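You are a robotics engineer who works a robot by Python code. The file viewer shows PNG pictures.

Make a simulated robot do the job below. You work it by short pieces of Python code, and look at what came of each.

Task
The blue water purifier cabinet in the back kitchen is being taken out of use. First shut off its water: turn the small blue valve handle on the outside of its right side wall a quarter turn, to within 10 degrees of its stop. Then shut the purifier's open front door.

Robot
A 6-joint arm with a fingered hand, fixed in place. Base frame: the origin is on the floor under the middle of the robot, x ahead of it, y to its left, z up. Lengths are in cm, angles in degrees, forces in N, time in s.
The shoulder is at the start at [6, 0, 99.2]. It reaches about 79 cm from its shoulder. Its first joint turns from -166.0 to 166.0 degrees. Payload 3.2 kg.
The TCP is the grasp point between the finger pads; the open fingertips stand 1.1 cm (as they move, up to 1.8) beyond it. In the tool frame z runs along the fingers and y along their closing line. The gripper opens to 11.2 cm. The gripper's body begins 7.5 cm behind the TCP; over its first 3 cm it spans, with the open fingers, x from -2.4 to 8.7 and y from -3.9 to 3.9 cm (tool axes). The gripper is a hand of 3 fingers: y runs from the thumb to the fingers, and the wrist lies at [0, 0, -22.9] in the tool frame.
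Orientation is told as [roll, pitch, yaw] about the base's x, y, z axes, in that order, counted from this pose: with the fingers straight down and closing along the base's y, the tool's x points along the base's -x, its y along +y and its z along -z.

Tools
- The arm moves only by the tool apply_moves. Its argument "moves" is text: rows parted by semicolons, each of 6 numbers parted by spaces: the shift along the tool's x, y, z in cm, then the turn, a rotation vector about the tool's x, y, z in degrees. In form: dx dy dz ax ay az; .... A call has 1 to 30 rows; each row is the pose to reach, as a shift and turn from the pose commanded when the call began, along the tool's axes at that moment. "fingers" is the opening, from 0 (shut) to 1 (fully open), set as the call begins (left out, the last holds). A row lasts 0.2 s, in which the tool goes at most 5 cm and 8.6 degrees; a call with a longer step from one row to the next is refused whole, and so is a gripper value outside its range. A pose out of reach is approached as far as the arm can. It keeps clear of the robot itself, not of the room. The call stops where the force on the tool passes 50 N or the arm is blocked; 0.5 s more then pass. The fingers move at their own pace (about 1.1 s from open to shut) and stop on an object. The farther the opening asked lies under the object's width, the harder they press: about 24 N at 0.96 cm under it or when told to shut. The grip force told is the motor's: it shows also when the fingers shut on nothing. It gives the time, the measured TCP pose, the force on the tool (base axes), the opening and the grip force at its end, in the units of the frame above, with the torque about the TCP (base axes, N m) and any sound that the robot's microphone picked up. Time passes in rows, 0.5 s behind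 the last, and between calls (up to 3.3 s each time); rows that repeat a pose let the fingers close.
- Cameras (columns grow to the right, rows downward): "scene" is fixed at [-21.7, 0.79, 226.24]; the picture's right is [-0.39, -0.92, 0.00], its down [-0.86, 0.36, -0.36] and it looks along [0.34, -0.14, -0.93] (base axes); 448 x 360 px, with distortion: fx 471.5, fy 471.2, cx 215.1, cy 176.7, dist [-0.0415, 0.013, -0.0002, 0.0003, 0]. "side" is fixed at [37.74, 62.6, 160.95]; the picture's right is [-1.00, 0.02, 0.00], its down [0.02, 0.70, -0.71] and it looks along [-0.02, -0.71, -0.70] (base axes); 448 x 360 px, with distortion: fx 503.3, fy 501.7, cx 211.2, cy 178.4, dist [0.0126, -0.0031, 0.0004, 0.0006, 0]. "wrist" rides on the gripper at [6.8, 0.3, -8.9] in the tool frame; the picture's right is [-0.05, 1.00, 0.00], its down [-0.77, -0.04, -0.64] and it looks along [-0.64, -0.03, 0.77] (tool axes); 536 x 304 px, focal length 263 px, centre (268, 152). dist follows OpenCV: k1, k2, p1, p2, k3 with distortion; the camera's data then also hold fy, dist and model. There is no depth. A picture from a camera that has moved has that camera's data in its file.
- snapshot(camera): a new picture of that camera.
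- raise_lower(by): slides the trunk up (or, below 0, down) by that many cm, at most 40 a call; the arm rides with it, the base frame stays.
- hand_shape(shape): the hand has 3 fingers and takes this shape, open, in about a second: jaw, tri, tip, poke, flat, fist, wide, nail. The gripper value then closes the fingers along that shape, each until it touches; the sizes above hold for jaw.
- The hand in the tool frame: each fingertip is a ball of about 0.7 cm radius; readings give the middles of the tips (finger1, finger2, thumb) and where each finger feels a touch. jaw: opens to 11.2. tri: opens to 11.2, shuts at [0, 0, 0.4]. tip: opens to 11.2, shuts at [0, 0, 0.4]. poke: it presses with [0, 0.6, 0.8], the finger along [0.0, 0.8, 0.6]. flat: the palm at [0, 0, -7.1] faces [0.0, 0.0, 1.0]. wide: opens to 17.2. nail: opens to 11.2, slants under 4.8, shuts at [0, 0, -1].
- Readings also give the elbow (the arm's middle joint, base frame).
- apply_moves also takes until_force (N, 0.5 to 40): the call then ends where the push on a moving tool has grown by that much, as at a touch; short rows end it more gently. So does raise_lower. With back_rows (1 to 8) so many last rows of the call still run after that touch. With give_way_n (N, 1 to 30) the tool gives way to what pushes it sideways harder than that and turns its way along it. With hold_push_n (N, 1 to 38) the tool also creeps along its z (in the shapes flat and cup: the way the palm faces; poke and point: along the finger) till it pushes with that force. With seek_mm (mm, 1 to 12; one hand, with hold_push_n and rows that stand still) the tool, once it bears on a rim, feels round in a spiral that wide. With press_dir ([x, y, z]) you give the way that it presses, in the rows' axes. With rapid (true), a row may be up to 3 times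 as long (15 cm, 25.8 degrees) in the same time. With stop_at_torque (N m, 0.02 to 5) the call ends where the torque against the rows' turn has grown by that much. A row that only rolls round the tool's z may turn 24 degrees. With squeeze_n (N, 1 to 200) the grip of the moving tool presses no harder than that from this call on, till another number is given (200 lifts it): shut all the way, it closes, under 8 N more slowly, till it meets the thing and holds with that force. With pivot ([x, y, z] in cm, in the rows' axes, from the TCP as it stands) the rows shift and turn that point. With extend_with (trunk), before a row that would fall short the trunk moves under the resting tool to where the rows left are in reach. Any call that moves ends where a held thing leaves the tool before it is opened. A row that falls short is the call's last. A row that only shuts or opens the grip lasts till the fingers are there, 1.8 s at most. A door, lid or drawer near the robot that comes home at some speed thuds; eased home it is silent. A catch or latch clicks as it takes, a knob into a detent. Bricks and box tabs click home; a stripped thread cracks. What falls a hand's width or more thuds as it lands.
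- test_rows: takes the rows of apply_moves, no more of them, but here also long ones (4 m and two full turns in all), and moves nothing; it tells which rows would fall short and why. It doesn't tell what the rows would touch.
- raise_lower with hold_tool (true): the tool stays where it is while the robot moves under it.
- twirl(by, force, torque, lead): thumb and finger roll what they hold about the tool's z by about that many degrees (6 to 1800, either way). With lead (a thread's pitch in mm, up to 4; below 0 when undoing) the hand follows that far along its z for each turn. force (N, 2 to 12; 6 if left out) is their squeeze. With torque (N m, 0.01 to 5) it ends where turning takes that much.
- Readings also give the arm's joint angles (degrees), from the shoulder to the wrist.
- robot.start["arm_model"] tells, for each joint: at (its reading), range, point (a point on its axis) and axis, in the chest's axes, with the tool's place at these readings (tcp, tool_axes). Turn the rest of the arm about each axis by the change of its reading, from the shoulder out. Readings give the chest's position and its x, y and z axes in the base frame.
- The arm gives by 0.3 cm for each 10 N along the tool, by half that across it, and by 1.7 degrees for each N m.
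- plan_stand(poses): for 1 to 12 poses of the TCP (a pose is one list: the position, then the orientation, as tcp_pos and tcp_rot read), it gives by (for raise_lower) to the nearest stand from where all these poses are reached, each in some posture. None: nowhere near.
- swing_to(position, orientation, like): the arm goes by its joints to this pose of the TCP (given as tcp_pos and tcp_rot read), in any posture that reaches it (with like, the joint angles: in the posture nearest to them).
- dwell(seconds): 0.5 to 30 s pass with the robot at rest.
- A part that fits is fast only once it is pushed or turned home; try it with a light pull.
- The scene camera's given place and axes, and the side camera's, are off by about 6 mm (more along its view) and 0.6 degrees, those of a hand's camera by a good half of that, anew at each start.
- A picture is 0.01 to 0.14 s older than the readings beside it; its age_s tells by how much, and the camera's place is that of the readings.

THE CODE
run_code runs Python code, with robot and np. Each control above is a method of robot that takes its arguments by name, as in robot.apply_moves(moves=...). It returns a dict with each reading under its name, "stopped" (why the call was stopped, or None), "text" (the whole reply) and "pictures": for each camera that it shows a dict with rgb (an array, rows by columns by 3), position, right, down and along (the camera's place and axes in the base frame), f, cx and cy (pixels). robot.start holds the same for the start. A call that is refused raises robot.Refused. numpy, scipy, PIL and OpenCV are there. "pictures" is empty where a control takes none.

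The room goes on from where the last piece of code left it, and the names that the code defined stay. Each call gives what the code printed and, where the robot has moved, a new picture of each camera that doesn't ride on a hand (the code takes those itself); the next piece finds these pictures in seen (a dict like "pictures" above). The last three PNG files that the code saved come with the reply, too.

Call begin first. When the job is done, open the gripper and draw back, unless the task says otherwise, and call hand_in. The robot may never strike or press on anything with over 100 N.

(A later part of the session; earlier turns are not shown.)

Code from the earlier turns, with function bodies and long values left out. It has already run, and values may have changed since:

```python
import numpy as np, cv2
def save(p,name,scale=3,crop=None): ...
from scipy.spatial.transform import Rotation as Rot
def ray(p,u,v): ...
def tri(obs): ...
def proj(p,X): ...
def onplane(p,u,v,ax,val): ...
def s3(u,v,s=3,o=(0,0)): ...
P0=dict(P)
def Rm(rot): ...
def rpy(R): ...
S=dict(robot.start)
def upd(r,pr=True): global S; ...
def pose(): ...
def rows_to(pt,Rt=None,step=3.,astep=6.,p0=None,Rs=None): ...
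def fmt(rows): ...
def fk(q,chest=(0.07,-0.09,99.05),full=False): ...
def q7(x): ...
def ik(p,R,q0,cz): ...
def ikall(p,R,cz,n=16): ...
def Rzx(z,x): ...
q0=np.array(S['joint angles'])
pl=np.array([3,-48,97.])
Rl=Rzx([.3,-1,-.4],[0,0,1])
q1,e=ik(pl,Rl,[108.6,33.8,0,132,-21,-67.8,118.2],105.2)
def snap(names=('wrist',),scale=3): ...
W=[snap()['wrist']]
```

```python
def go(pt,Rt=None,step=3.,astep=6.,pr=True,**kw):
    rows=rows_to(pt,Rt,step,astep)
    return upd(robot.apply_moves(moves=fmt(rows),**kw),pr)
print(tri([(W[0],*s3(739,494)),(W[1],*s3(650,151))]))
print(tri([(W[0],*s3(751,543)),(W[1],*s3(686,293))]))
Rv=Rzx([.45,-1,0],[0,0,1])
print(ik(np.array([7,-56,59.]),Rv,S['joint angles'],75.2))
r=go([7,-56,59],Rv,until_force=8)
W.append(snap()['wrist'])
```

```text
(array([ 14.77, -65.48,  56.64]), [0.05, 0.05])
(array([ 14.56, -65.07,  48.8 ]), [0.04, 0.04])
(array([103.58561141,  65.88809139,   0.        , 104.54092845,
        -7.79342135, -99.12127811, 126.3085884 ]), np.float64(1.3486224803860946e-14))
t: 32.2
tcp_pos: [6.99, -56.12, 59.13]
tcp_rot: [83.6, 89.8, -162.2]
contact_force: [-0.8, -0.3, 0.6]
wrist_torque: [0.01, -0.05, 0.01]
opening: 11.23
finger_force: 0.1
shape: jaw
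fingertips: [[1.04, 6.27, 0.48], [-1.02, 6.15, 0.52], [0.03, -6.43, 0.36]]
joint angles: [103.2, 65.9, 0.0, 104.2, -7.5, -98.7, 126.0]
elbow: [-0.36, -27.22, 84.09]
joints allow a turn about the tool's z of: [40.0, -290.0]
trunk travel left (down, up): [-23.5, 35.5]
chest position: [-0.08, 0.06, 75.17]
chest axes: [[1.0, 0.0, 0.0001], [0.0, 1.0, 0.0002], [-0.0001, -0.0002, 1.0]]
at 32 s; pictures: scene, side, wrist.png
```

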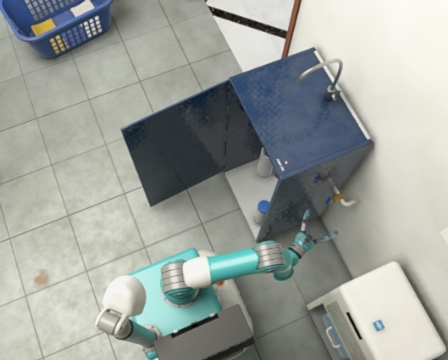

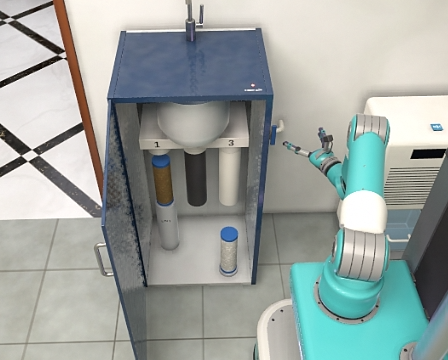

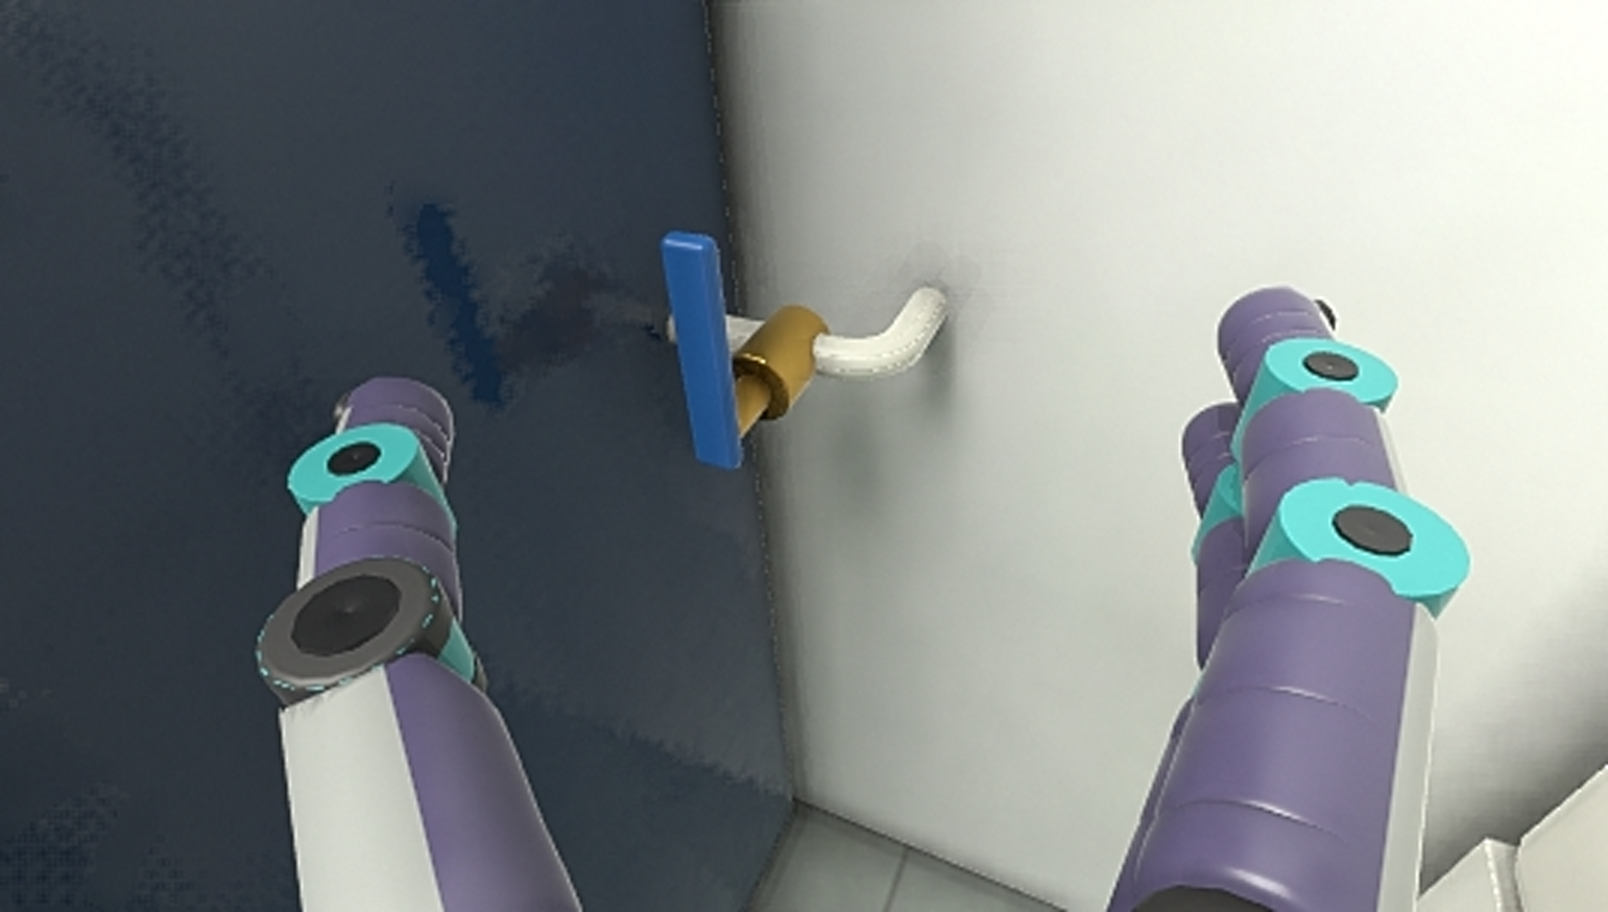

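```python
r=go([5,-62,55],Rzx([.8,-1,0],[0,0,1]),until_force=8,fingers=0.5)
W.append(snap()['wrist']);save(W[-1],'w3.png')
r=go([11.5,-58,54],Rzx([.15,-1,0],[0,0,1]),until_force=8)
W.append(snap()['wrist'])
```

```text
t: 35.6
tcp_pos: [5.09, -61.96, 54.74]
tcp_rot: [-127.2, 89.7, 1.5]
contact_force: [-0.6, 0.3, 0.6]
wrist_torque: [0.01, -0.01, 0.01]
opening: 5.55
finger_force: 0.0
shape: jaw
fingertips: [[0.96, 3.53, 0.4], [-1.02, 3.55, 0.43], [-0.05, -3.59, 0.23]]
joint angles: [109.0, 83.8, 0.0, 64.0, -36.2, -87.5, 143.8]
elbow: [-3.73, -27.93, 75.3]
joints allow a turn about the tool's z of: [20.0, -310.0]
trunk travel left (down, up): [-23.5, 35.5]
chest position: [-0.08, 0.06, 75.17]
chest axes: [[1.0, 0.0, 0.0001], [0.0, 1.0, 0.0001], [-0.0001, -0.0001, 1.0]]
t: 39.0
tcp_pos: [11.53, -57.93, 54.23]
tcp_rot: [-108.1, 89.9, -9.5]
contact_force: [-0.4, -0.2, 0.5]
wrist_torque: [-0.02, -0.03, 0.01]
opening: 5.55
finger_force: 0.1
shape: jaw
fingertips: [[0.96, 3.53, 0.4], [-1.02, 3.55, 0.43], [-0.05, -3.59, 0.23]]
joint angles: [86.7, 74.6, 0.0, 99.7, 26.3, -101.7, 122.1]
elbow: [7.77, -29.54, 79.61]
joints allow a turn about the tool's z of: [50.0, -290.0]
trunk travel left (down, up): [-23.5, 35.5]
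chest position: [-0.07, 0.06, 75.17]
chest axes: [[1.0, 0.0, 0.0], [0.0, 1.0, 0.0001], [0.0, -0.0001, 1.0]]
at 39 s; pictures: scene, side, w3.png, wrist.png
```

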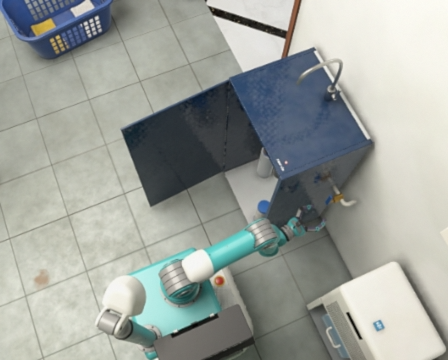

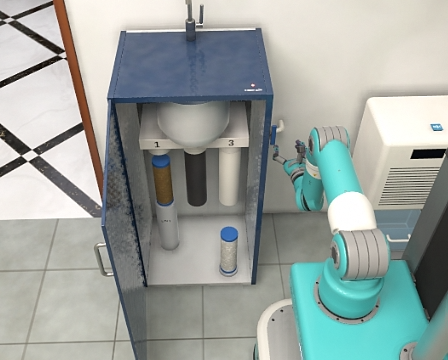

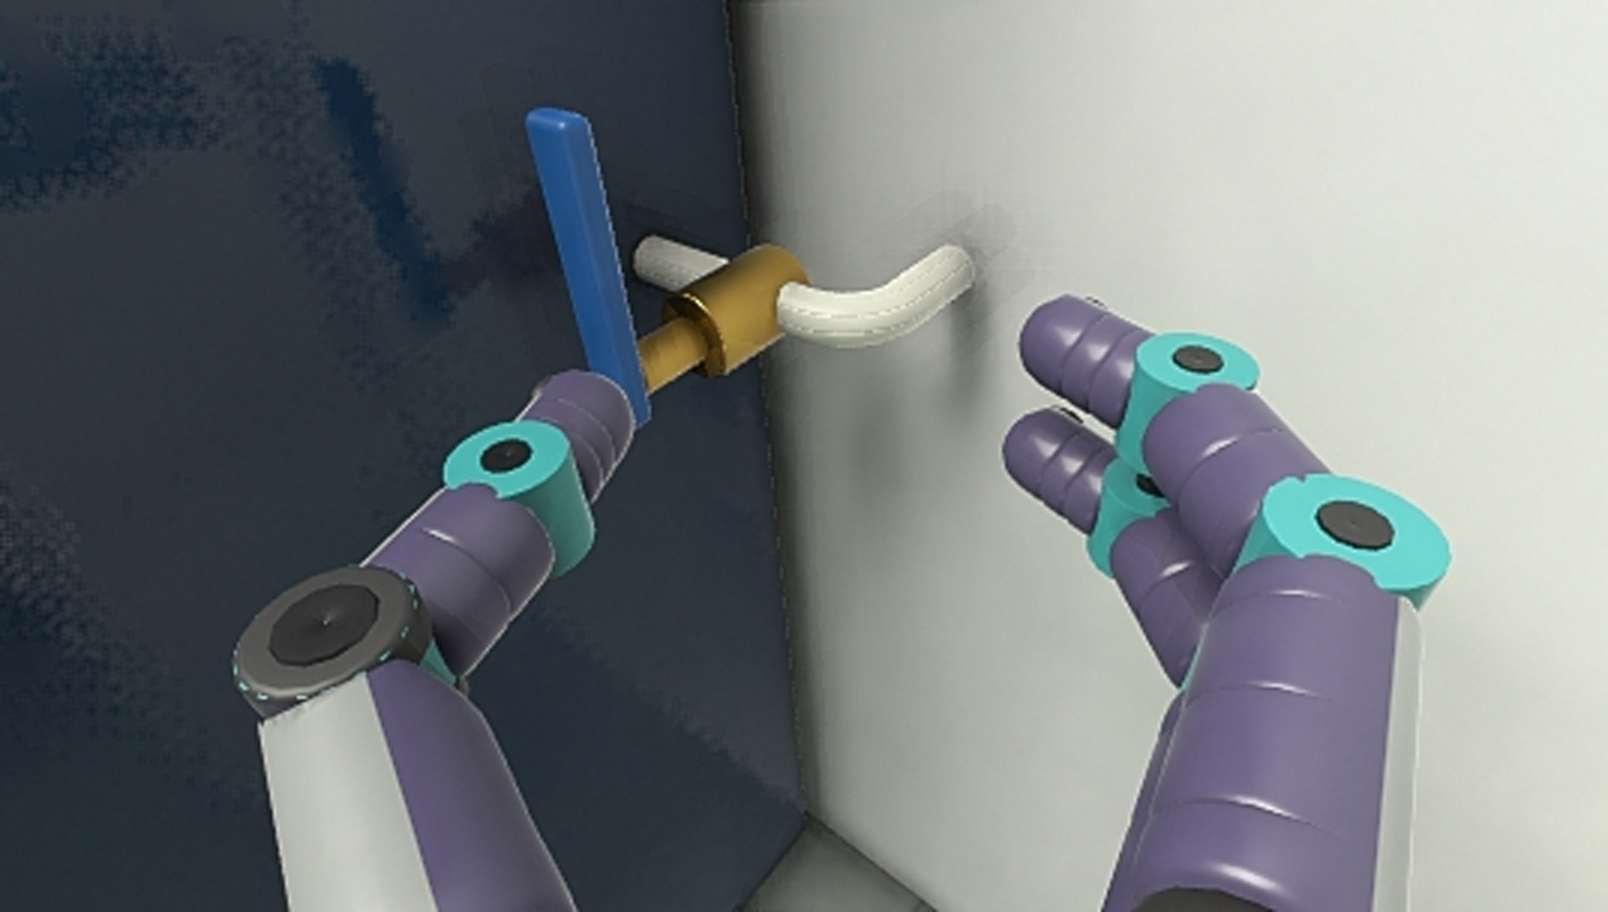

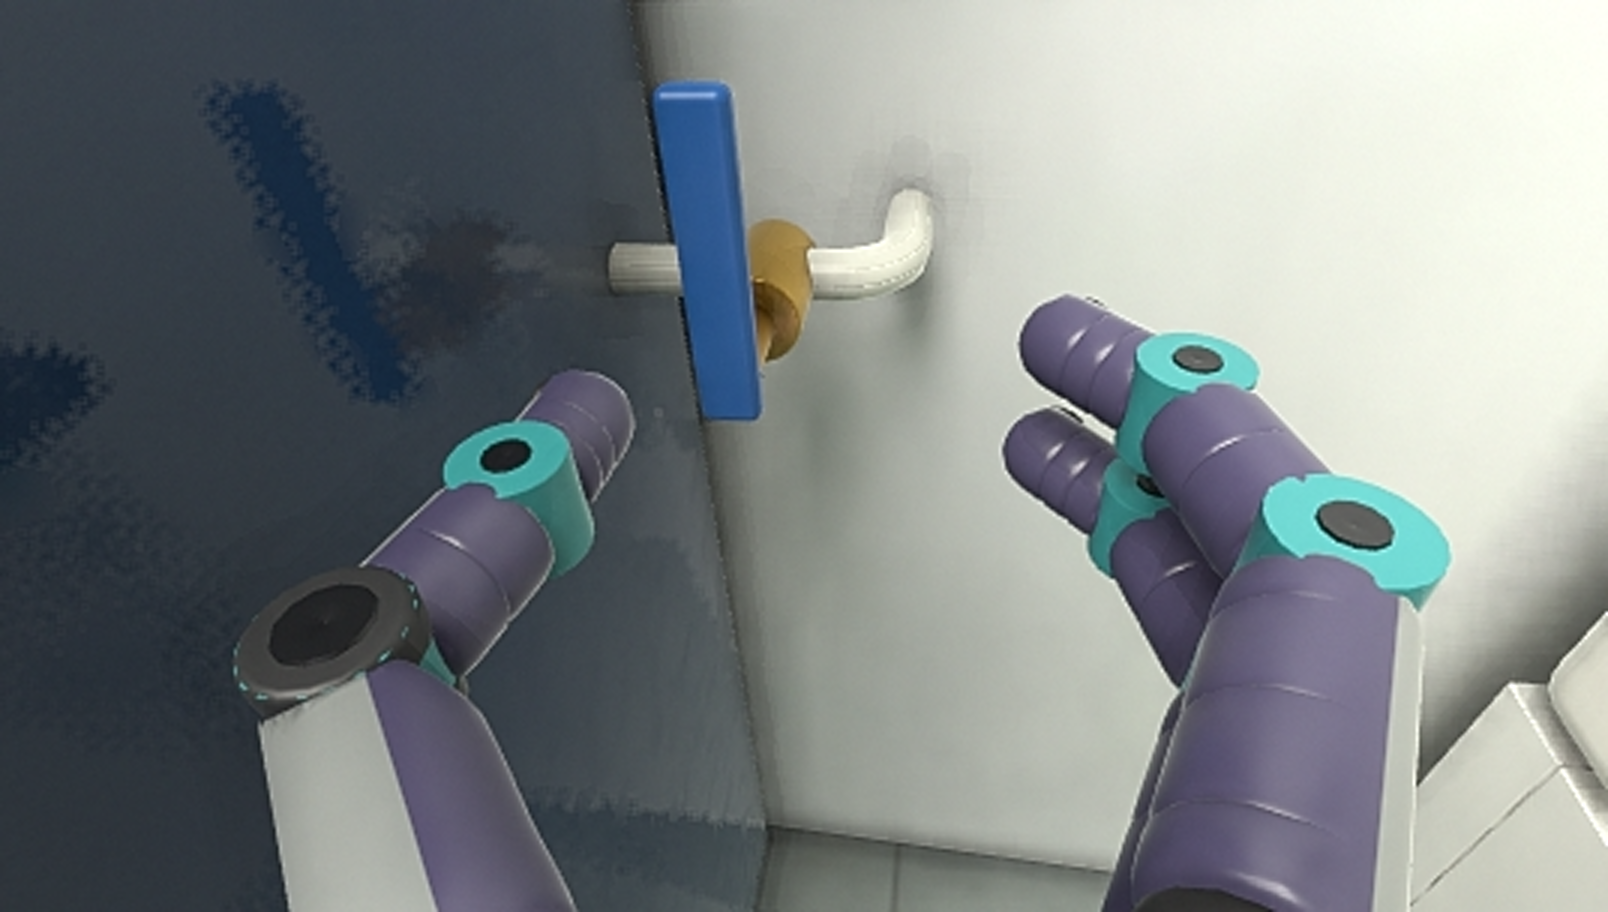

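```python
def T(d): return tri([(W[k],*s3(*v)) for k,v in d.items()])
print('top centre',T({0:(739,493),1:(650,149),2:(689,239),3:(557,115),4:(693,88)}))
print('top front right',T({2:(704,247),3:(563,124),4:(718,96)}))
print('top front left',T({2:(665,243),3:(529,120),4:(657,97)}))
print('bot front left',T({1:(671,291),2:(695,461),4:(705,417)}))
print('bot front right',T({1:(694,294),2:(731,468),4:(756,419)}))
print('pipe wall',T({1:(628,174),2:(671,328),3:(646,257),4:(614,267)}))
print('pipe body',T({1:(744,191),2:(819,354),3:(787,307),4:(812,273)}))
print('body front centre',T({1:(706,227),2:(757,386),3:(692,335),4:(770,320)}))
print('pipe backwall',T({0:(834,434),1:(823,134),2:(928,301),3:(953,264),4:(911,207)}))
```

```text
top centre (array([ 14.8 , -65.48,  56.68]), [0.11, 0.03, 0.04, 0.12, 0.11])
top front right (array([ 14.17, -65.09,  56.66]), [0.12, 0.09, 0.14])
top front left (array([ 15.42, -65.1 ,  56.6 ]), [0.11, 0.06, 0.09])
bot front left (array([ 15.5 , -65.09,  48.68]), [0.09, 0.12, 0.08])
bot front right (array([ 14.23, -65.19,  48.66]), [0.03, 0.11, 0.12])
pipe wall (array([ 19.71, -70.79,  50.04]), [0.09, 0.06, 0.05, 0.07])
pipe body (array([ 13.47, -70.92,  50.  ]), [0.1, 0.08, 0.1, 0.13])
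body front centre (array([ 14.29, -67.73,  50.33]), [0.17, 0.15, 0.08, 0.31])
pipe backwall (array([ 10.68, -75.92,  50.08]), [0.25, 0.03, 0.15, 0.13, 0.14])
at 39 s; pictures: none, as the robot has not moved
```

```python
C=np.array([14.8,-65.5,50.0]);AX=np.array([0,-1.,0])
def vrot(a): return Rot.from_rotvec(AX*np.radians(a)).as_matrix()
def gpose(yaw,pit,r=4.8):
    z=np.array([np.tan(np.radians(yaw)),-1,-np.tan(np.radians(pit))])
    R=Rzx(z,[0,0,1]);return C+[0,0,r]-0.2*R[:,2],R
import time
for cz in [75,65,55]:
  for yaw,pit in [(18,0),(18,20),(18,35),(18,-15)]:
    p,R=gpose(yaw,pit)
    for q in ikall(p,R,cz,8):
        out=[];qq=q.copy();ok=True
        for a in range(15,106,15):
            Q=vrot(a);qq,e=ik(C+Q@(p-C),Q@R,qq,cz)
            if e>.1: ok=False;break
            last=qq.copy()
        print(cz,yaw,pit,q,'->',a,ok,qq.round(0))
```

```text
75 18 0 [ 87.9  79.2   0.   76.6   5.  -78.9 119.4] -> 60 False [ 86. 101.   0.  47.  22. -86. 172.]
75 18 0 [  87.9   79.2    0.    76.6  140.3   78.9 -105.3] -> 105 False [ 83. 108.   0.  40. 164.  91. -18.]
75 18 20 [ 87.5  67.5   0.   82.2  -9.2 -49.  114.4] -> 60 False [ 93.  85.   0.  70.  -1. -82. 172.]
75 18 20 [ 87.5  67.5   0.   82.2 145.1  49.  -91.3] -> 105 False [ 92. 118.   0.  21. 139.  85.  -4.]
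75 18 35 [ 86.6  62.9   0.   77.2 -33.  -22.7 124.5] -> 45 False [ 98.  76.   0.  73. -32. -66. 172.]
75 18 35 [ 86.6  62.9   0.   77.2 135.6  22.7 -66.9] -> 90 False [101. 116.   0.  14. 110.  81.   2.]
75 18 -15 [ 87.7  91.3   0.   62.2  12.8 -94.2 125.3] -> 60 False [ 82. 110.   0.  33.  39. -91. 172.]
75 18 -15 [  87.7   91.3    0.    62.2  136.3   94.2 -111.2] -> 75 False [ 82. 104.   0.  47. 164.  99. -50.]
65 18 0 [ 87.9  62.    0.   88.5   2.1 -72.7 119. ] -> 60 False [ 86.  76.   0.  76.  24. -90. 172.]
65 18 0 [  87.9   62.     0.    88.5  141.7   72.7 -101.4] -> 105 True [ 82.  85.   0.  70. 161. 100. -20.]
65 18 20 [ 87.5  52.4   0.   88.1 -16.9 -39.2 117.9] -> 60 False [ 92.  68.   0.  85.  -2. -79. 172.]
65 18 20 [ 87.5  52.4   0.   88.1 142.9  39.2 -82.3] -> 105 True [ 92.  90.   0.  63. 132. 103. -15.]
65 18 35 [ 86.6  50.    0.   79.1 -65.9 -15.  154.7] -> 30 False [ 96.  56.   0.  80. -49. -47. 172.]
65 18 35 [ 86.6  50.    0.   79.1 106.6  15.  -32.8] -> 105 True [ 98.  96.   0.  46. 114.  99.  -5.]
65 18 -15 [  87.7   72.3    0.    80.4  136.6   93.2 -110.6] -> 75 False [ 81.  84.   0.  70. 164. 104. -52.]
65 18 -15 [ 87.7  72.3   0.   80.4  12.4 -93.2 125.1] -> 60 False [ 81.  85.   0.  63.  43. -97. 172.]
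55 18 0 [ 87.9  47.3   0.   92.4  -4.3 -60.4 119.3] -> 60 False [ 87.  59.   0.  89.  21. -84. 172.]
55 18 0 [ 87.9  47.3   0.   92.4 143.3  60.4 -93.2] -> 105 True [ 82.  67.   0.  85. 163.  96. -19.]
55 18 20 [ 87.5  40.5   0.   86.3 -35.  -25.8 130.7] -> 45 False [ 95.  50.   0.  89. -20. -64. 172.]
55 18 20 [ 87.5  40.5   0.   86.3 131.9  25.8 -62.4] -> 105 True [ 92.  71.   0.  80. 133. 101. -14.]
55 18 35 [86.6 41.   0.  72.9 44.8 18.6 28.8] -> 105 True [ 98.  76.   0.  68. 113. 101.  -6.]
55 18 -15 [ 87.7  56.3   0.   88.9   8.1 -83.9 123.6] -> 60 False [ 81.  65.   0.  81.  42. -94. 172.]
55 18 -15 [  87.7   56.3    0.    88.9  139.7   83.8 -104.8] -> 75 False [ 82.  67.   0.  84. 164. 101. -51.]
at 39 s; pictures: none, as the robot has not moved
```

```python
pg,Rg=gpose(18,15)
pb=np.array([3,-50,64.])
r=go(pb,Rg,until_force=8)
q0=np.array(S['joint angles'])
sol=ikall(pb,Rg,75.17,10);print(sol)
q1=[s for s in sol if s[5]>0][0]
for s in np.linspace(0,1,11):
    pp,RR,pts=fk(q0+(q1-q0)*s,(0,0,75.17),True);print(round(s,1),pp.round(1),RR[:,2].round(2),pts[5].round(1))
```

```text
t: 45.5
tcp_pos: [2.84, -50.06, 63.99]
tcp_rot: [0.5, 75.9, 108.2]
contact_force: [-0.5, -0.2, -1.2]
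wrist_torque: [-0.05, 0.0, 0.02]
opening: 5.55
finger_force: 0.1
shape: jaw
fingertips: [[0.96, 3.53, 0.4], [-1.02, 3.55, 0.43], [-0.05, -3.59, 0.23]]
joint angles: [108.9, 42.7, 0.0, 127.1, -15.9, -80.2, 119.3]
elbow: [-1.47, -21.42, 94.65]
joints allow a turn about the tool's z of: [50.0, -290.0]
trunk travel left (down, up): [-23.5, 35.5]
chest position: [-0.08, 0.07, 75.17]
chest axes: [[1.0, 0.0, 0.0001], [0.0, 1.0, 0.0], [-0.0001, 0.0, 1.0]]
[array([109. ,  42.4,   0. , 127.2, -16.4, -79.8, 119.5]), array([ 109. ,   42.4,    0. ,  127.2,  118.2,   79.8, -105.9])]
0.0 [  2.9 -50.   63.9] [ 0.3  -0.92 -0.24] [ -3.9 -28.9  69.5]
0.1 [ -4.2 -49.5  59.7] [-0.01 -0.9  -0.43] [ -3.9 -28.9  69.5]
0.2 [ -9.3 -46.   55.3] [-0.24 -0.75 -0.62] [ -3.9 -28.9  69.5]
0.3 [-11.1 -40.8  51.5] [-0.32 -0.52 -0.79] [ -3.9 -28.9  69.5]
0.4 [ -9.5 -35.9  48.5] [-0.25 -0.31 -0.92] [ -3.9 -28.9  69.6]
0.5 [ -5.3 -32.7  47.1] [-0.06 -0.17 -0.98] [ -3.9 -28.8  69.6]
0.6 [  0.2 -32.4  47.4] [ 0.18 -0.16 -0.97] [ -3.9 -28.8  69.6]
0.7 [  5.1 -35.   49.5] [ 0.39 -0.27 -0.88] [ -3.9 -28.8  69.6]
0.8 [  7.7 -39.9  53.3] [ 0.51 -0.48 -0.71] [ -3.9 -28.8  69.6]
0.9 [  7.1 -45.4  58.3] [ 0.48 -0.73 -0.49] [ -3.9 -28.8  69.6]
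1.0 [  2.9 -49.9  64. ] [ 0.3  -0.92 -0.25] [ -3.9 -28.8  69.7]
at 45 s; pictures: scene, side
```

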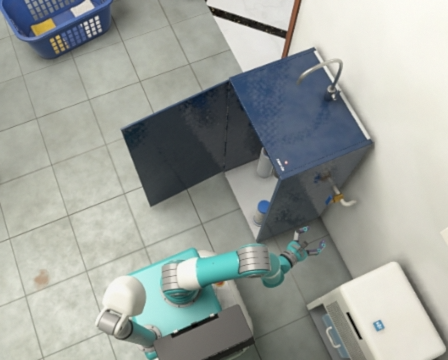

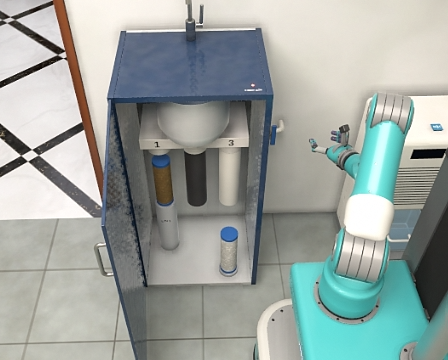

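```python
qa=np.array([98,40,0,108,-5,-25,119.]);qb=np.array([98,40,0,108,135,25,-85.])
def chk(q0,q1,cz,n=7):
    for s in np.linspace(0,1,n):
        pp,RR,pts=fk(q0+(q1-q0)*s,(0,0,cz),True);print(round(s,2),pp.round(1),RR[:,2].round(2),'wr',pts[5].round(1),'cam',(pp+RR@[8.7,0,-9.5]).round(1))
chk(np.array(S['joint angles']),qa,75.17);print();chk(qa,qb,75.17,9)
```

```text
0.0 [  2.9 -50.   63.9] [ 0.3  -0.92 -0.24] wr [ -3.9 -28.9  69.5] cam [  0.8 -43.2  74.7]
0.17 [  1.7 -51.7  63.2] [ 0.22 -0.93 -0.31] wr [ -3.4 -30.5  70.2] cam [ -0.  -45.6  74.4]
0.33 [  0.7 -53.1  62.7] [ 0.15 -0.92 -0.37] wr [ -2.8 -32.1  71.1] cam [ -0.8 -47.6  74.2]
0.5 [ -0.1 -54.3  62.2] [ 0.08 -0.9  -0.43] wr [ -2.1 -33.7  72. ] cam [ -1.4 -49.5  74.1]
0.67 [ -0.5 -55.2  61.9] [ 0.03 -0.87 -0.48] wr [ -1.2 -35.2  73. ] cam [ -2.  -51.1  74.1]
0.83 [ -0.6 -55.9  61.7] [-0.01 -0.84 -0.54] wr [ -0.3 -36.6  74.1] cam [ -2.3 -52.4  74.1]
1.0 [ -0.2 -56.3  61.6] [-0.04 -0.8  -0.6 ] wr [  0.7 -38.   75.3] cam [ -2.4 -53.6  74. ]

0.0 [ -0.2 -56.3  61.6] [-0.04 -0.8  -0.6 ] wr [  0.7 -38.   75.3] cam [ -2.4 -53.6  74. ]
0.12 [ -2.5 -54.7  60. ] [-0.14 -0.73 -0.67] wr [  0.7 -38.   75.3] cam [ -2.9 -53.3  72.8]
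0.25 [ -3.3 -52.7  58.3] [-0.18 -0.64 -0.74] wr [  0.7 -38.   75.3] cam [ -2.8 -53.   71.1]
0.38 [ -2.7 -50.9  56.8] [-0.15 -0.57 -0.81] wr [  0.7 -38.   75.3] cam [ -1.8 -52.6  69.5]
0.5 [ -1.  -50.   55.9] [-0.07 -0.52 -0.85] wr [  0.7 -38.   75.3] cam [ -0.1 -52.4  68.5]
0.62 [  1.2 -50.   55.9] [ 0.02 -0.53 -0.85] wr [  0.7 -37.9  75.3] cam [  1.9 -52.3  68.5]
0.75 [  3.1 -51.1  56.8] [ 0.1  -0.58 -0.81] wr [  0.7 -37.9  75.3] cam [  3.7 -52.5  69.6]
0.88 [  4.  -53.1  58.5] [ 0.15 -0.66 -0.74] wr [  0.7 -37.9  75.3] cam [  4.9 -52.8  71.3]
1.0 [  3.6 -55.4  60.7] [ 0.13 -0.76 -0.64] wr [  0.7 -37.9  75.3] cam [  5.3 -53.1  73.3]
at 45 s; pictures: none, as the robot has not moved
```

```python
def cz(): return S['chest position'][2]
def swingq(q):
    pp,RR=fk(q,(0,0,cz()))
    return upd(robot.swing_to(position=list(map(float,pp)),orientation=list(map(float,rpy(RR))),like=list(map(float,q))))
r=swingq(qa)
r=swingq(qb)
```

```text
t: 47.0
tcp_pos: [-0.44, -56.25, 61.57]
tcp_rot: [-19.4, 50.8, 62.4]
contact_force: [1.3, -0.6, 0.1]
wrist_torque: [-0.01, 0.02, 0.01]
opening: 5.58
finger_force: 0.0
shape: jaw
fingertips: [[0.96, 3.53, 0.4], [-1.02, 3.55, 0.43], [-0.05, -3.59, 0.23]]
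joint angles: [97.9, 40.2, 0.0, 108.0, -4.2, -25.3, 118.5]
elbow: [2.83, -21.47, 95.61]
trunk travel left (down, up): [-23.5, 35.5]
chest position: [-0.08, 0.07, 75.17]
chest axes: [[1.0, 0.0, 0.0001], [0.0, 1.0, 0.0], [-0.0001, 0.0, 1.0]]
t: 50.5
tcp_pos: [3.49, -55.42, 60.91]
tcp_rot: [16.5, 48.6, 120.8]
contact_force: [0.6, 0.3, 0.3]
wrist_torque: [0.0, -0.01, 0.02]
opening: 5.58
finger_force: 0.1
shape: jaw
fingertips: [[0.96, 3.53, 0.4], [-1.02, 3.55, 0.43], [-0.05, -3.59, 0.23]]
joint angles: [98.0, 40.1, 0.0, 108.1, 135.4, 25.3, -85.5]
elbow: [3.07, -21.52, 95.8]
trunk travel left (down, up): [-23.5, 35.5]
chest position: [-0.08, 0.06, 75.14]
chest axes: [[1.0, 0.0, 0.0001], [0.0, 1.0, 0.0], [-0.0001, 0.0, 1.0]]
at 51 s; pictures: scene, side
```

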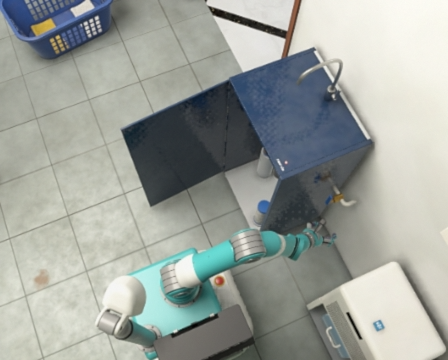

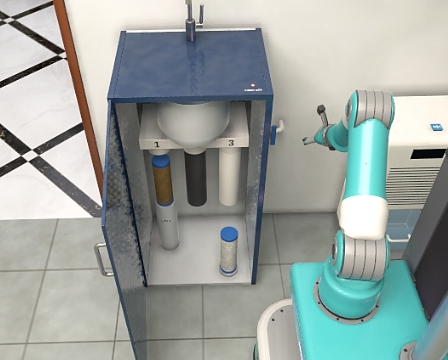

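```python
pg,Rg=gpose(18,10)
qq=np.array(S['joint angles'])
for a in range(0,106,15):
    Q=vrot(a);qq,e=ik(C+Q@(pg-C),Q@Rg,qq,66);print(a,qq.round(0),round(e,2))
r=go([6,-55,64],Rg,until_force=8,fingers=0.33,pr=False)
r=upd(robot.raise_lower(by=-9,until_force=10),False)
r=go(pg-6*Rg[:,2],Rg,until_force=8)
W.append(snap()['wrist'])
print(pg,(proj(W[-1],[14.8,-65.48,56.68])+.5)*3)
```

```text
0 [ 88.  58.   0.  89. 144.  58. -94.] 0.0
15 [ 90.  61.   0.  88. 138.  67. -82.] 0.0
30 [ 92.  65.   0.  86. 134.  76. -71.] 0.0
45 [ 93.  70.   0.  83. 132.  84. -61.] 0.0
60 [ 93.  75.   0.  79. 132.  91. -51.] 0.0
75 [ 92.  80.   0.  75. 135.  97. -41.] 0.0
90 [ 90.  85.   0.  70. 140. 100. -30.] 0.0
105 [ 87.  89.   0.  66. 146. 102. -18.] 0.0
t: 62.9
tcp_pos: [13.16, -59.6, 55.6]
tcp_rot: [-0.6, 80.3, 107.0]
contact_force: [-1.5, 0.3, -0.1]
wrist_torque: [0.02, 0.01, 0.0]
opening: 3.5
finger_force: 0.1
shape: jaw
fingertips: [[1.02, 2.5, 0.54], [-1.02, 2.46, 0.53], [-0.02, -2.62, 0.42]]
joint angles: [89.6, 50.9, 0.0, 106.9, 140.9, 69.6, -101.5]
elbow: [5.98, -24.93, 82.08]
joints allow a turn about the tool's z of: [270.0, -70.0]
trunk travel left (down, up): [-14.5, 44.5]
chest position: [-0.05, -0.06, 66.39]
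chest axes: [[1.0, 0.0, 0.0], [0.0, 1.0, 0.0001], [0.0, -0.0001, 1.0]]
[ 14.73904772 -65.31240816  54.8330775 ] [812.45437664 138.26823954]
at 63 s; pictures: scene, side, wrist.png
```

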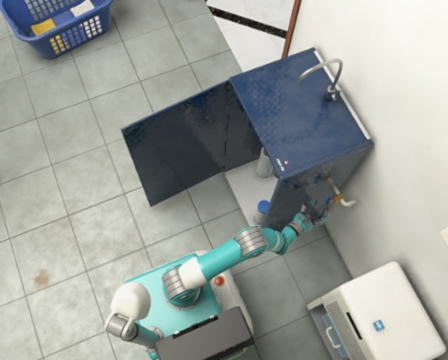

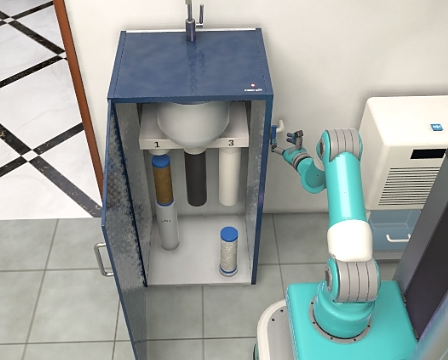

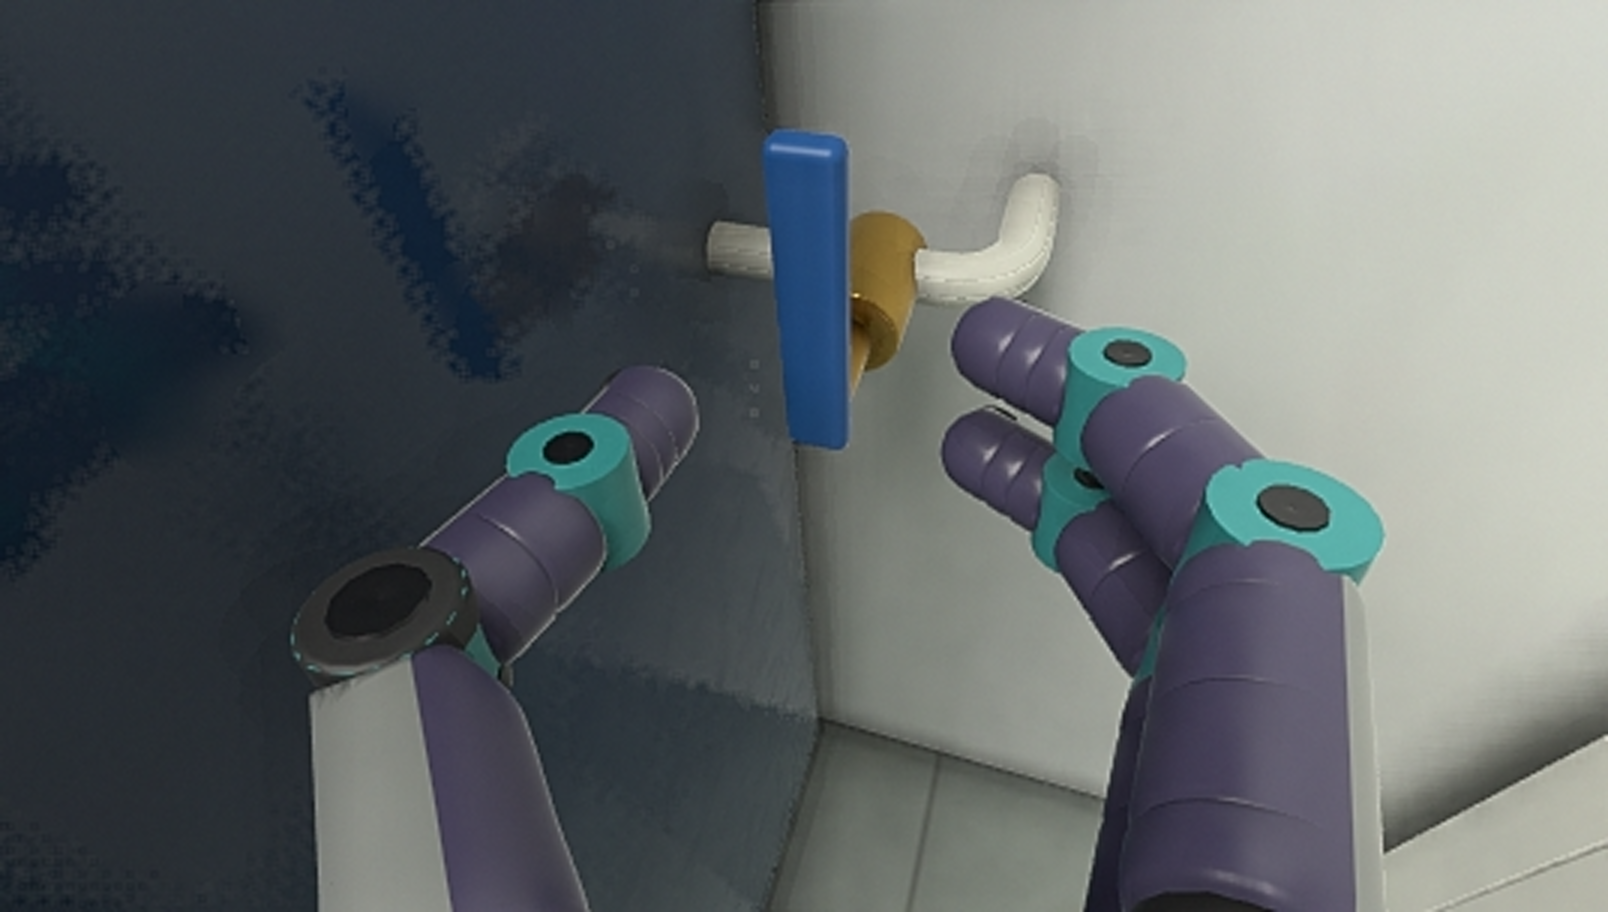

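```python
r=go(pg-2*Rg[:,2],Rg,step=1,until_force=4)
W.append(snap()['wrist']);save(W[-1],'w3.png')
if not r['stopped']:
    r=go(pg,Rg,step=.5,until_force=4)
    W.append(snap()['wrist'])
p,R=pose()
for t in S['fingertips']: print((p+R@t).round(2))
```

```text
t: 64.9
tcp_pos: [13.89, -63.49, 55.3]
tcp_rot: [1.0, 80.5, 109.3]
contact_force: [-0.5, 0.0, -0.2]
wrist_torque: [-0.01, 0.0, 0.02]
opening: 3.5
finger_force: 0.1
shape: jaw
fingertips: [[1.02, 2.5, 0.54], [-1.02, 2.46, 0.53], [-0.02, -2.62, 0.42]]
joint angles: [88.8, 55.8, 0.0, 95.2, 142.0, 62.2, -96.7]
elbow: [6.59, -26.29, 80.21]
joints allow a turn about the tool's z of: [270.0, -70.0]
trunk travel left (down, up): [-14.5, 44.5]
chest position: [-0.05, -0.05, 66.4]
chest axes: [[1.0, 0.0, 0.0001], [0.0, 1.0, 0.0], [-0.0001, 0.0, 1.0]]
t: 66.3
tcp_pos: [14.8, -65.55, 54.82]
tcp_rot: [0.9, 80.6, 108.6]
contact_force: [-0.1, 0.1, 0.5]
wrist_torque: [-0.02, 0.02, 0.0]
opening: 3.5
finger_force: 0.1
shape: jaw
fingertips: [[1.02, 2.5, 0.54], [-1.02, 2.46, 0.53], [-0.02, -2.62, 0.42]]
joint angles: [87.5, 58.9, 0.0, 88.6, 144.7, 57.9, -95.0]
elbow: [7.14, -26.98, 78.71]
joints allow a turn about the tool's z of: [260.0, -70.0]
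trunk travel left (down, up): [-14.5, 44.5]
chest position: [-0.06, -0.06, 66.39]
chest axes: [[1.0, 0.0, 0.0001], [0.0, 1.0, 0.0001], [-0.0001, -0.0001, 1.0]]
[ 12.63 -66.98  55.74]
[ 12.56 -66.64  53.73]
[ 17.42 -65.14  54.72]
at 66 s; pictures: scene, side, w3.png, wrist.png
```

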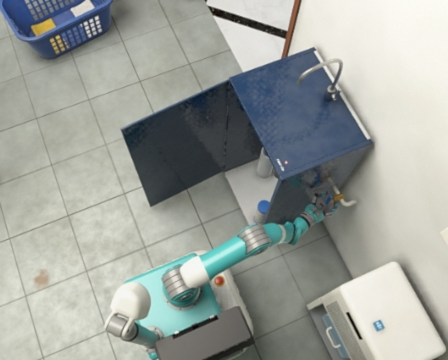

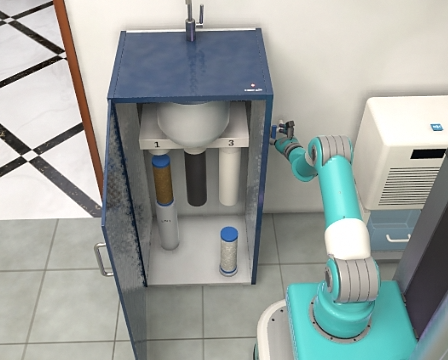

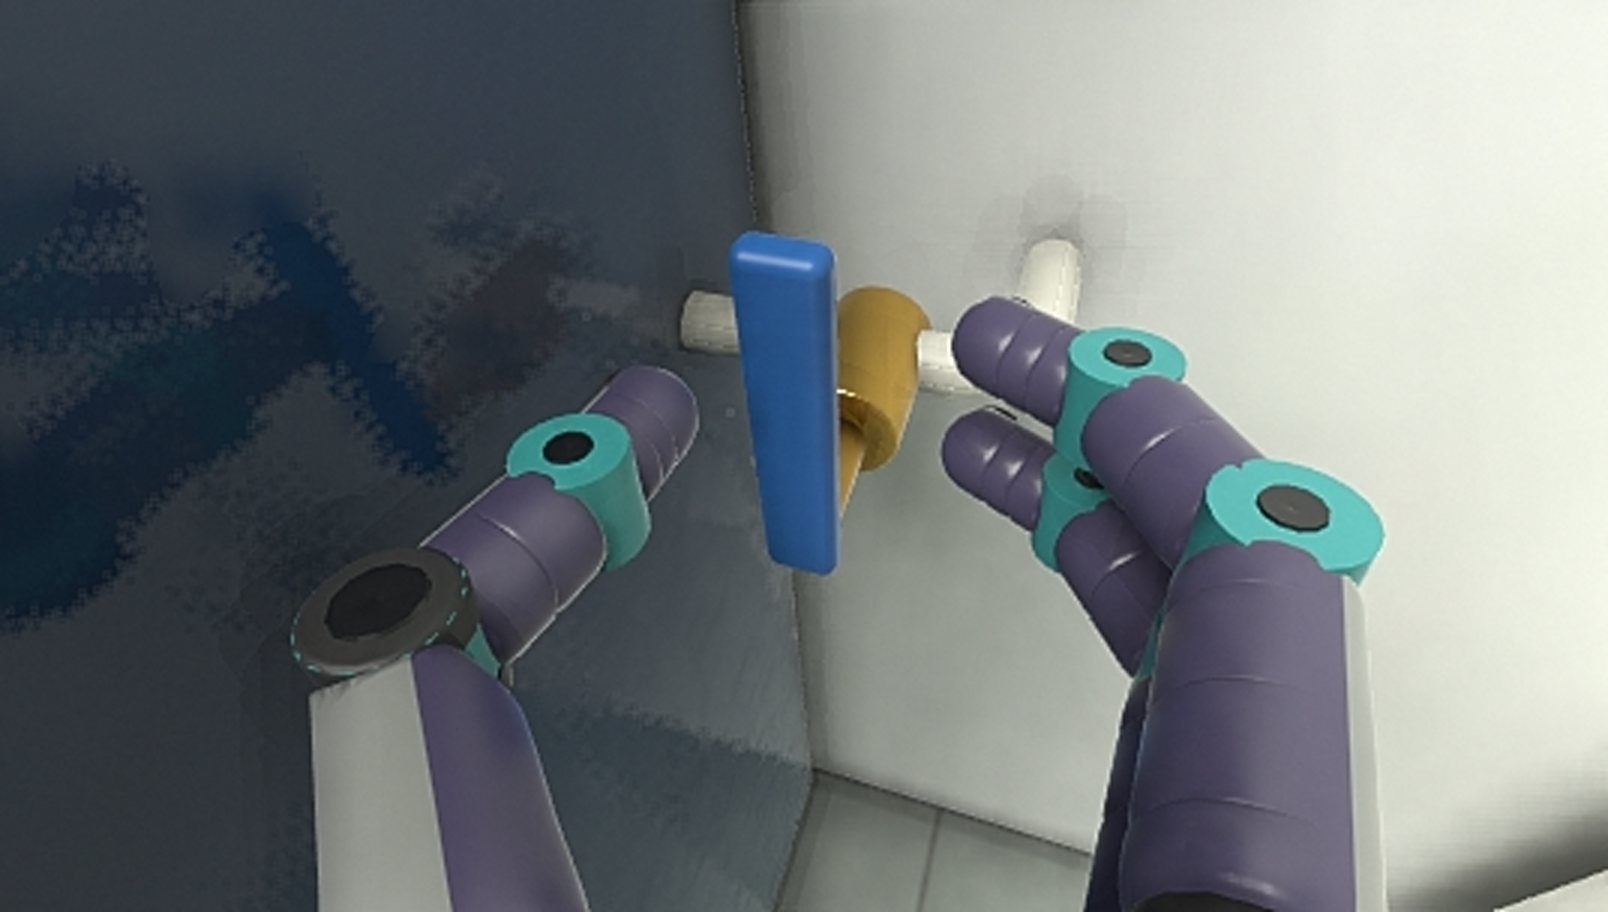

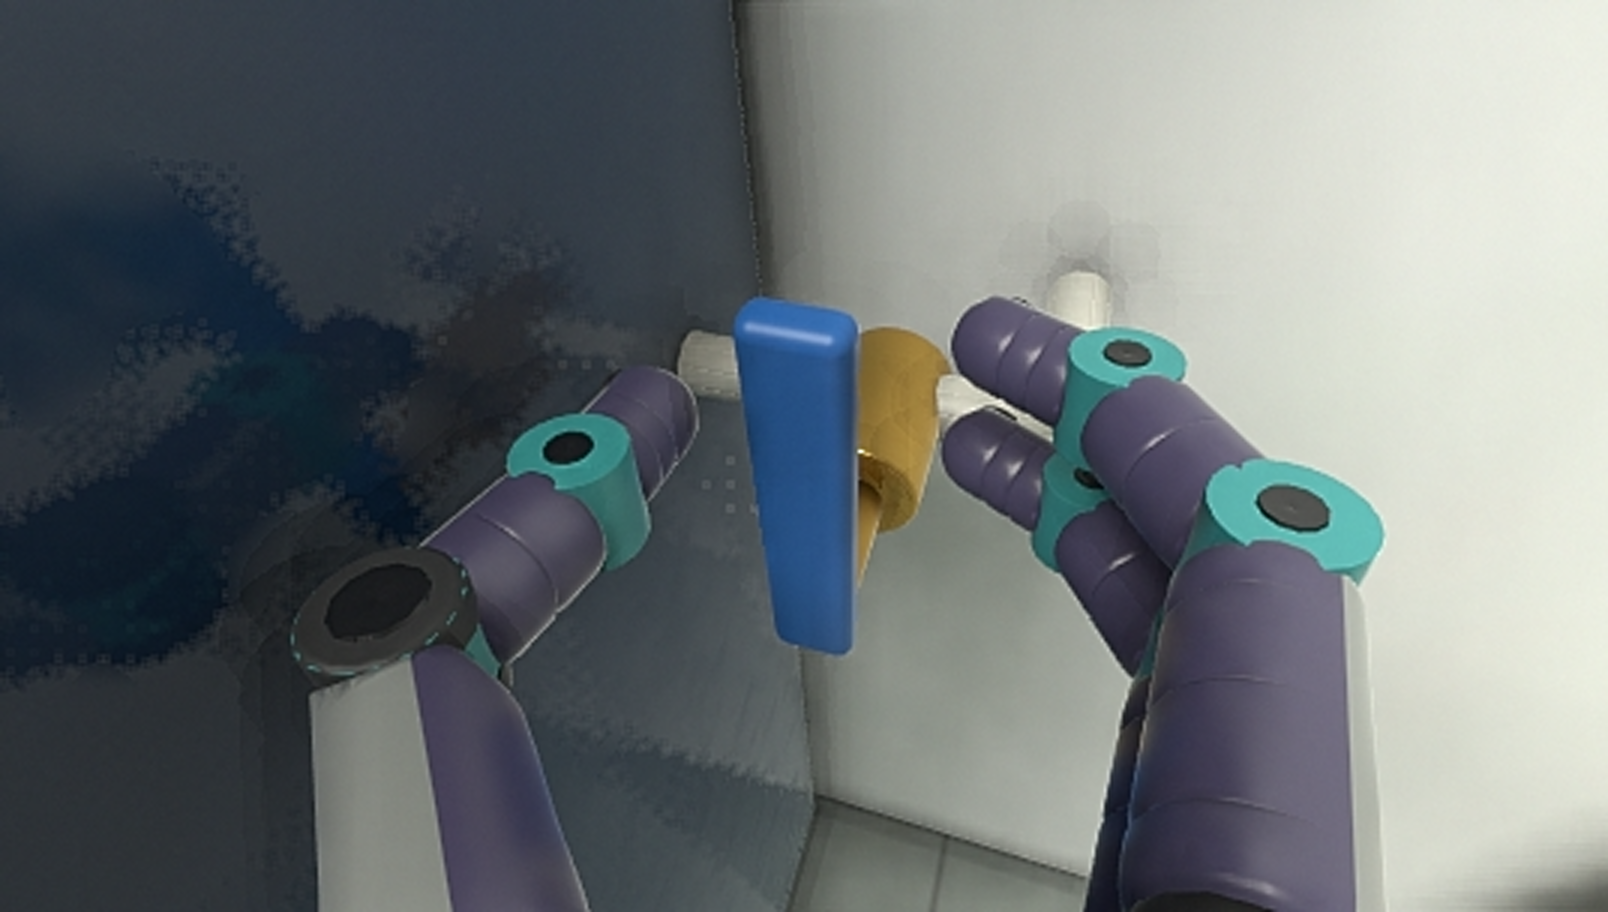

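```python
print(T({3:(557,115),4:(693,88),5:(806,140),6:(783,247),7:(797,317)}))
print(T({5:(806,140),6:(783,247),7:(797,317)}))
p,R=pose()
for t in S['fingertips']: print((proj(W[-1],p+R@t)+.5)*3)
print(R.T@(np.array([14.8,-65.48,54.8])-p))
```

```text
(array([ 14.84, -65.46,  56.69]), [0.08, 0.12, 0.07, 0.09, 0.16])
(array([ 14.98, -65.88,  56.44]), [0.06, 0.08, 0.14])
[974.68555604 333.59521399]
[960.58702527 448.20086956]
[623.13757186 413.26822894]
[-0.03056711 -0.02134762 -0.06252944]
at 66 s; pictures: none, as the robot has not moved
```

```python
r=upd(robot.apply_moves(moves='0 -0.25 0 0 0 0; 0 -0.25 0 0 0 0',until_force=4),False)
r=upd(robot.apply_moves(moves='0 0 0 0 0 0;0 0 0 0 0 0;0 0 0 0 0 0;0 0 0 0 0 0',fingers=0,squeeze_n=14))
W.append(snap()['wrist'])
p,R=pose()
for t in S['fingertips']: print((p+R@t).round(2))
```

```text
t: 68.7
tcp_pos: [15.06, -65.49, 54.86]
tcp_rot: [1.2, 80.7, 109.0]
contact_force: [1.5, -4.1, -0.4]
mean force: [0.51, -1.32, 0.15]
wrist_torque: [0.02, -0.02, 0.11]
opening: 0.66
finger_force: 14.1
shape: jaw
fingertips: [[1.01, 0.81, 0.37], [-0.99, 1.11, 0.54], [-0.01, -1.03, 0.23]]
touch: [[0.97, 1.07, -0.3], [-0.93, 0.99, -0.04], [0.0, -0.52, 0.17]]
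joint angles: [87.1, 59.0, 0.0, 88.4, 145.0, 57.8, -95.1]
elbow: [7.46, -27.18, 78.91]
joints allow a turn about the tool's z of: [260.0, -70.0]
trunk travel left (down, up): [-14.5, 44.5]
chest position: [-0.04, -0.07, 66.4]
chest axes: [[1.0, 0.0003, -0.0001], [-0.0003, 1.0, 0.0004], [0.0001, -0.0004, 1.0]]
[ 14.45 -66.24  55.8 ]
[ 14.11 -66.19  53.8 ]
[ 16.11 -65.39  54.81]
at 69 s; pictures: scene, side, wrist.png
```

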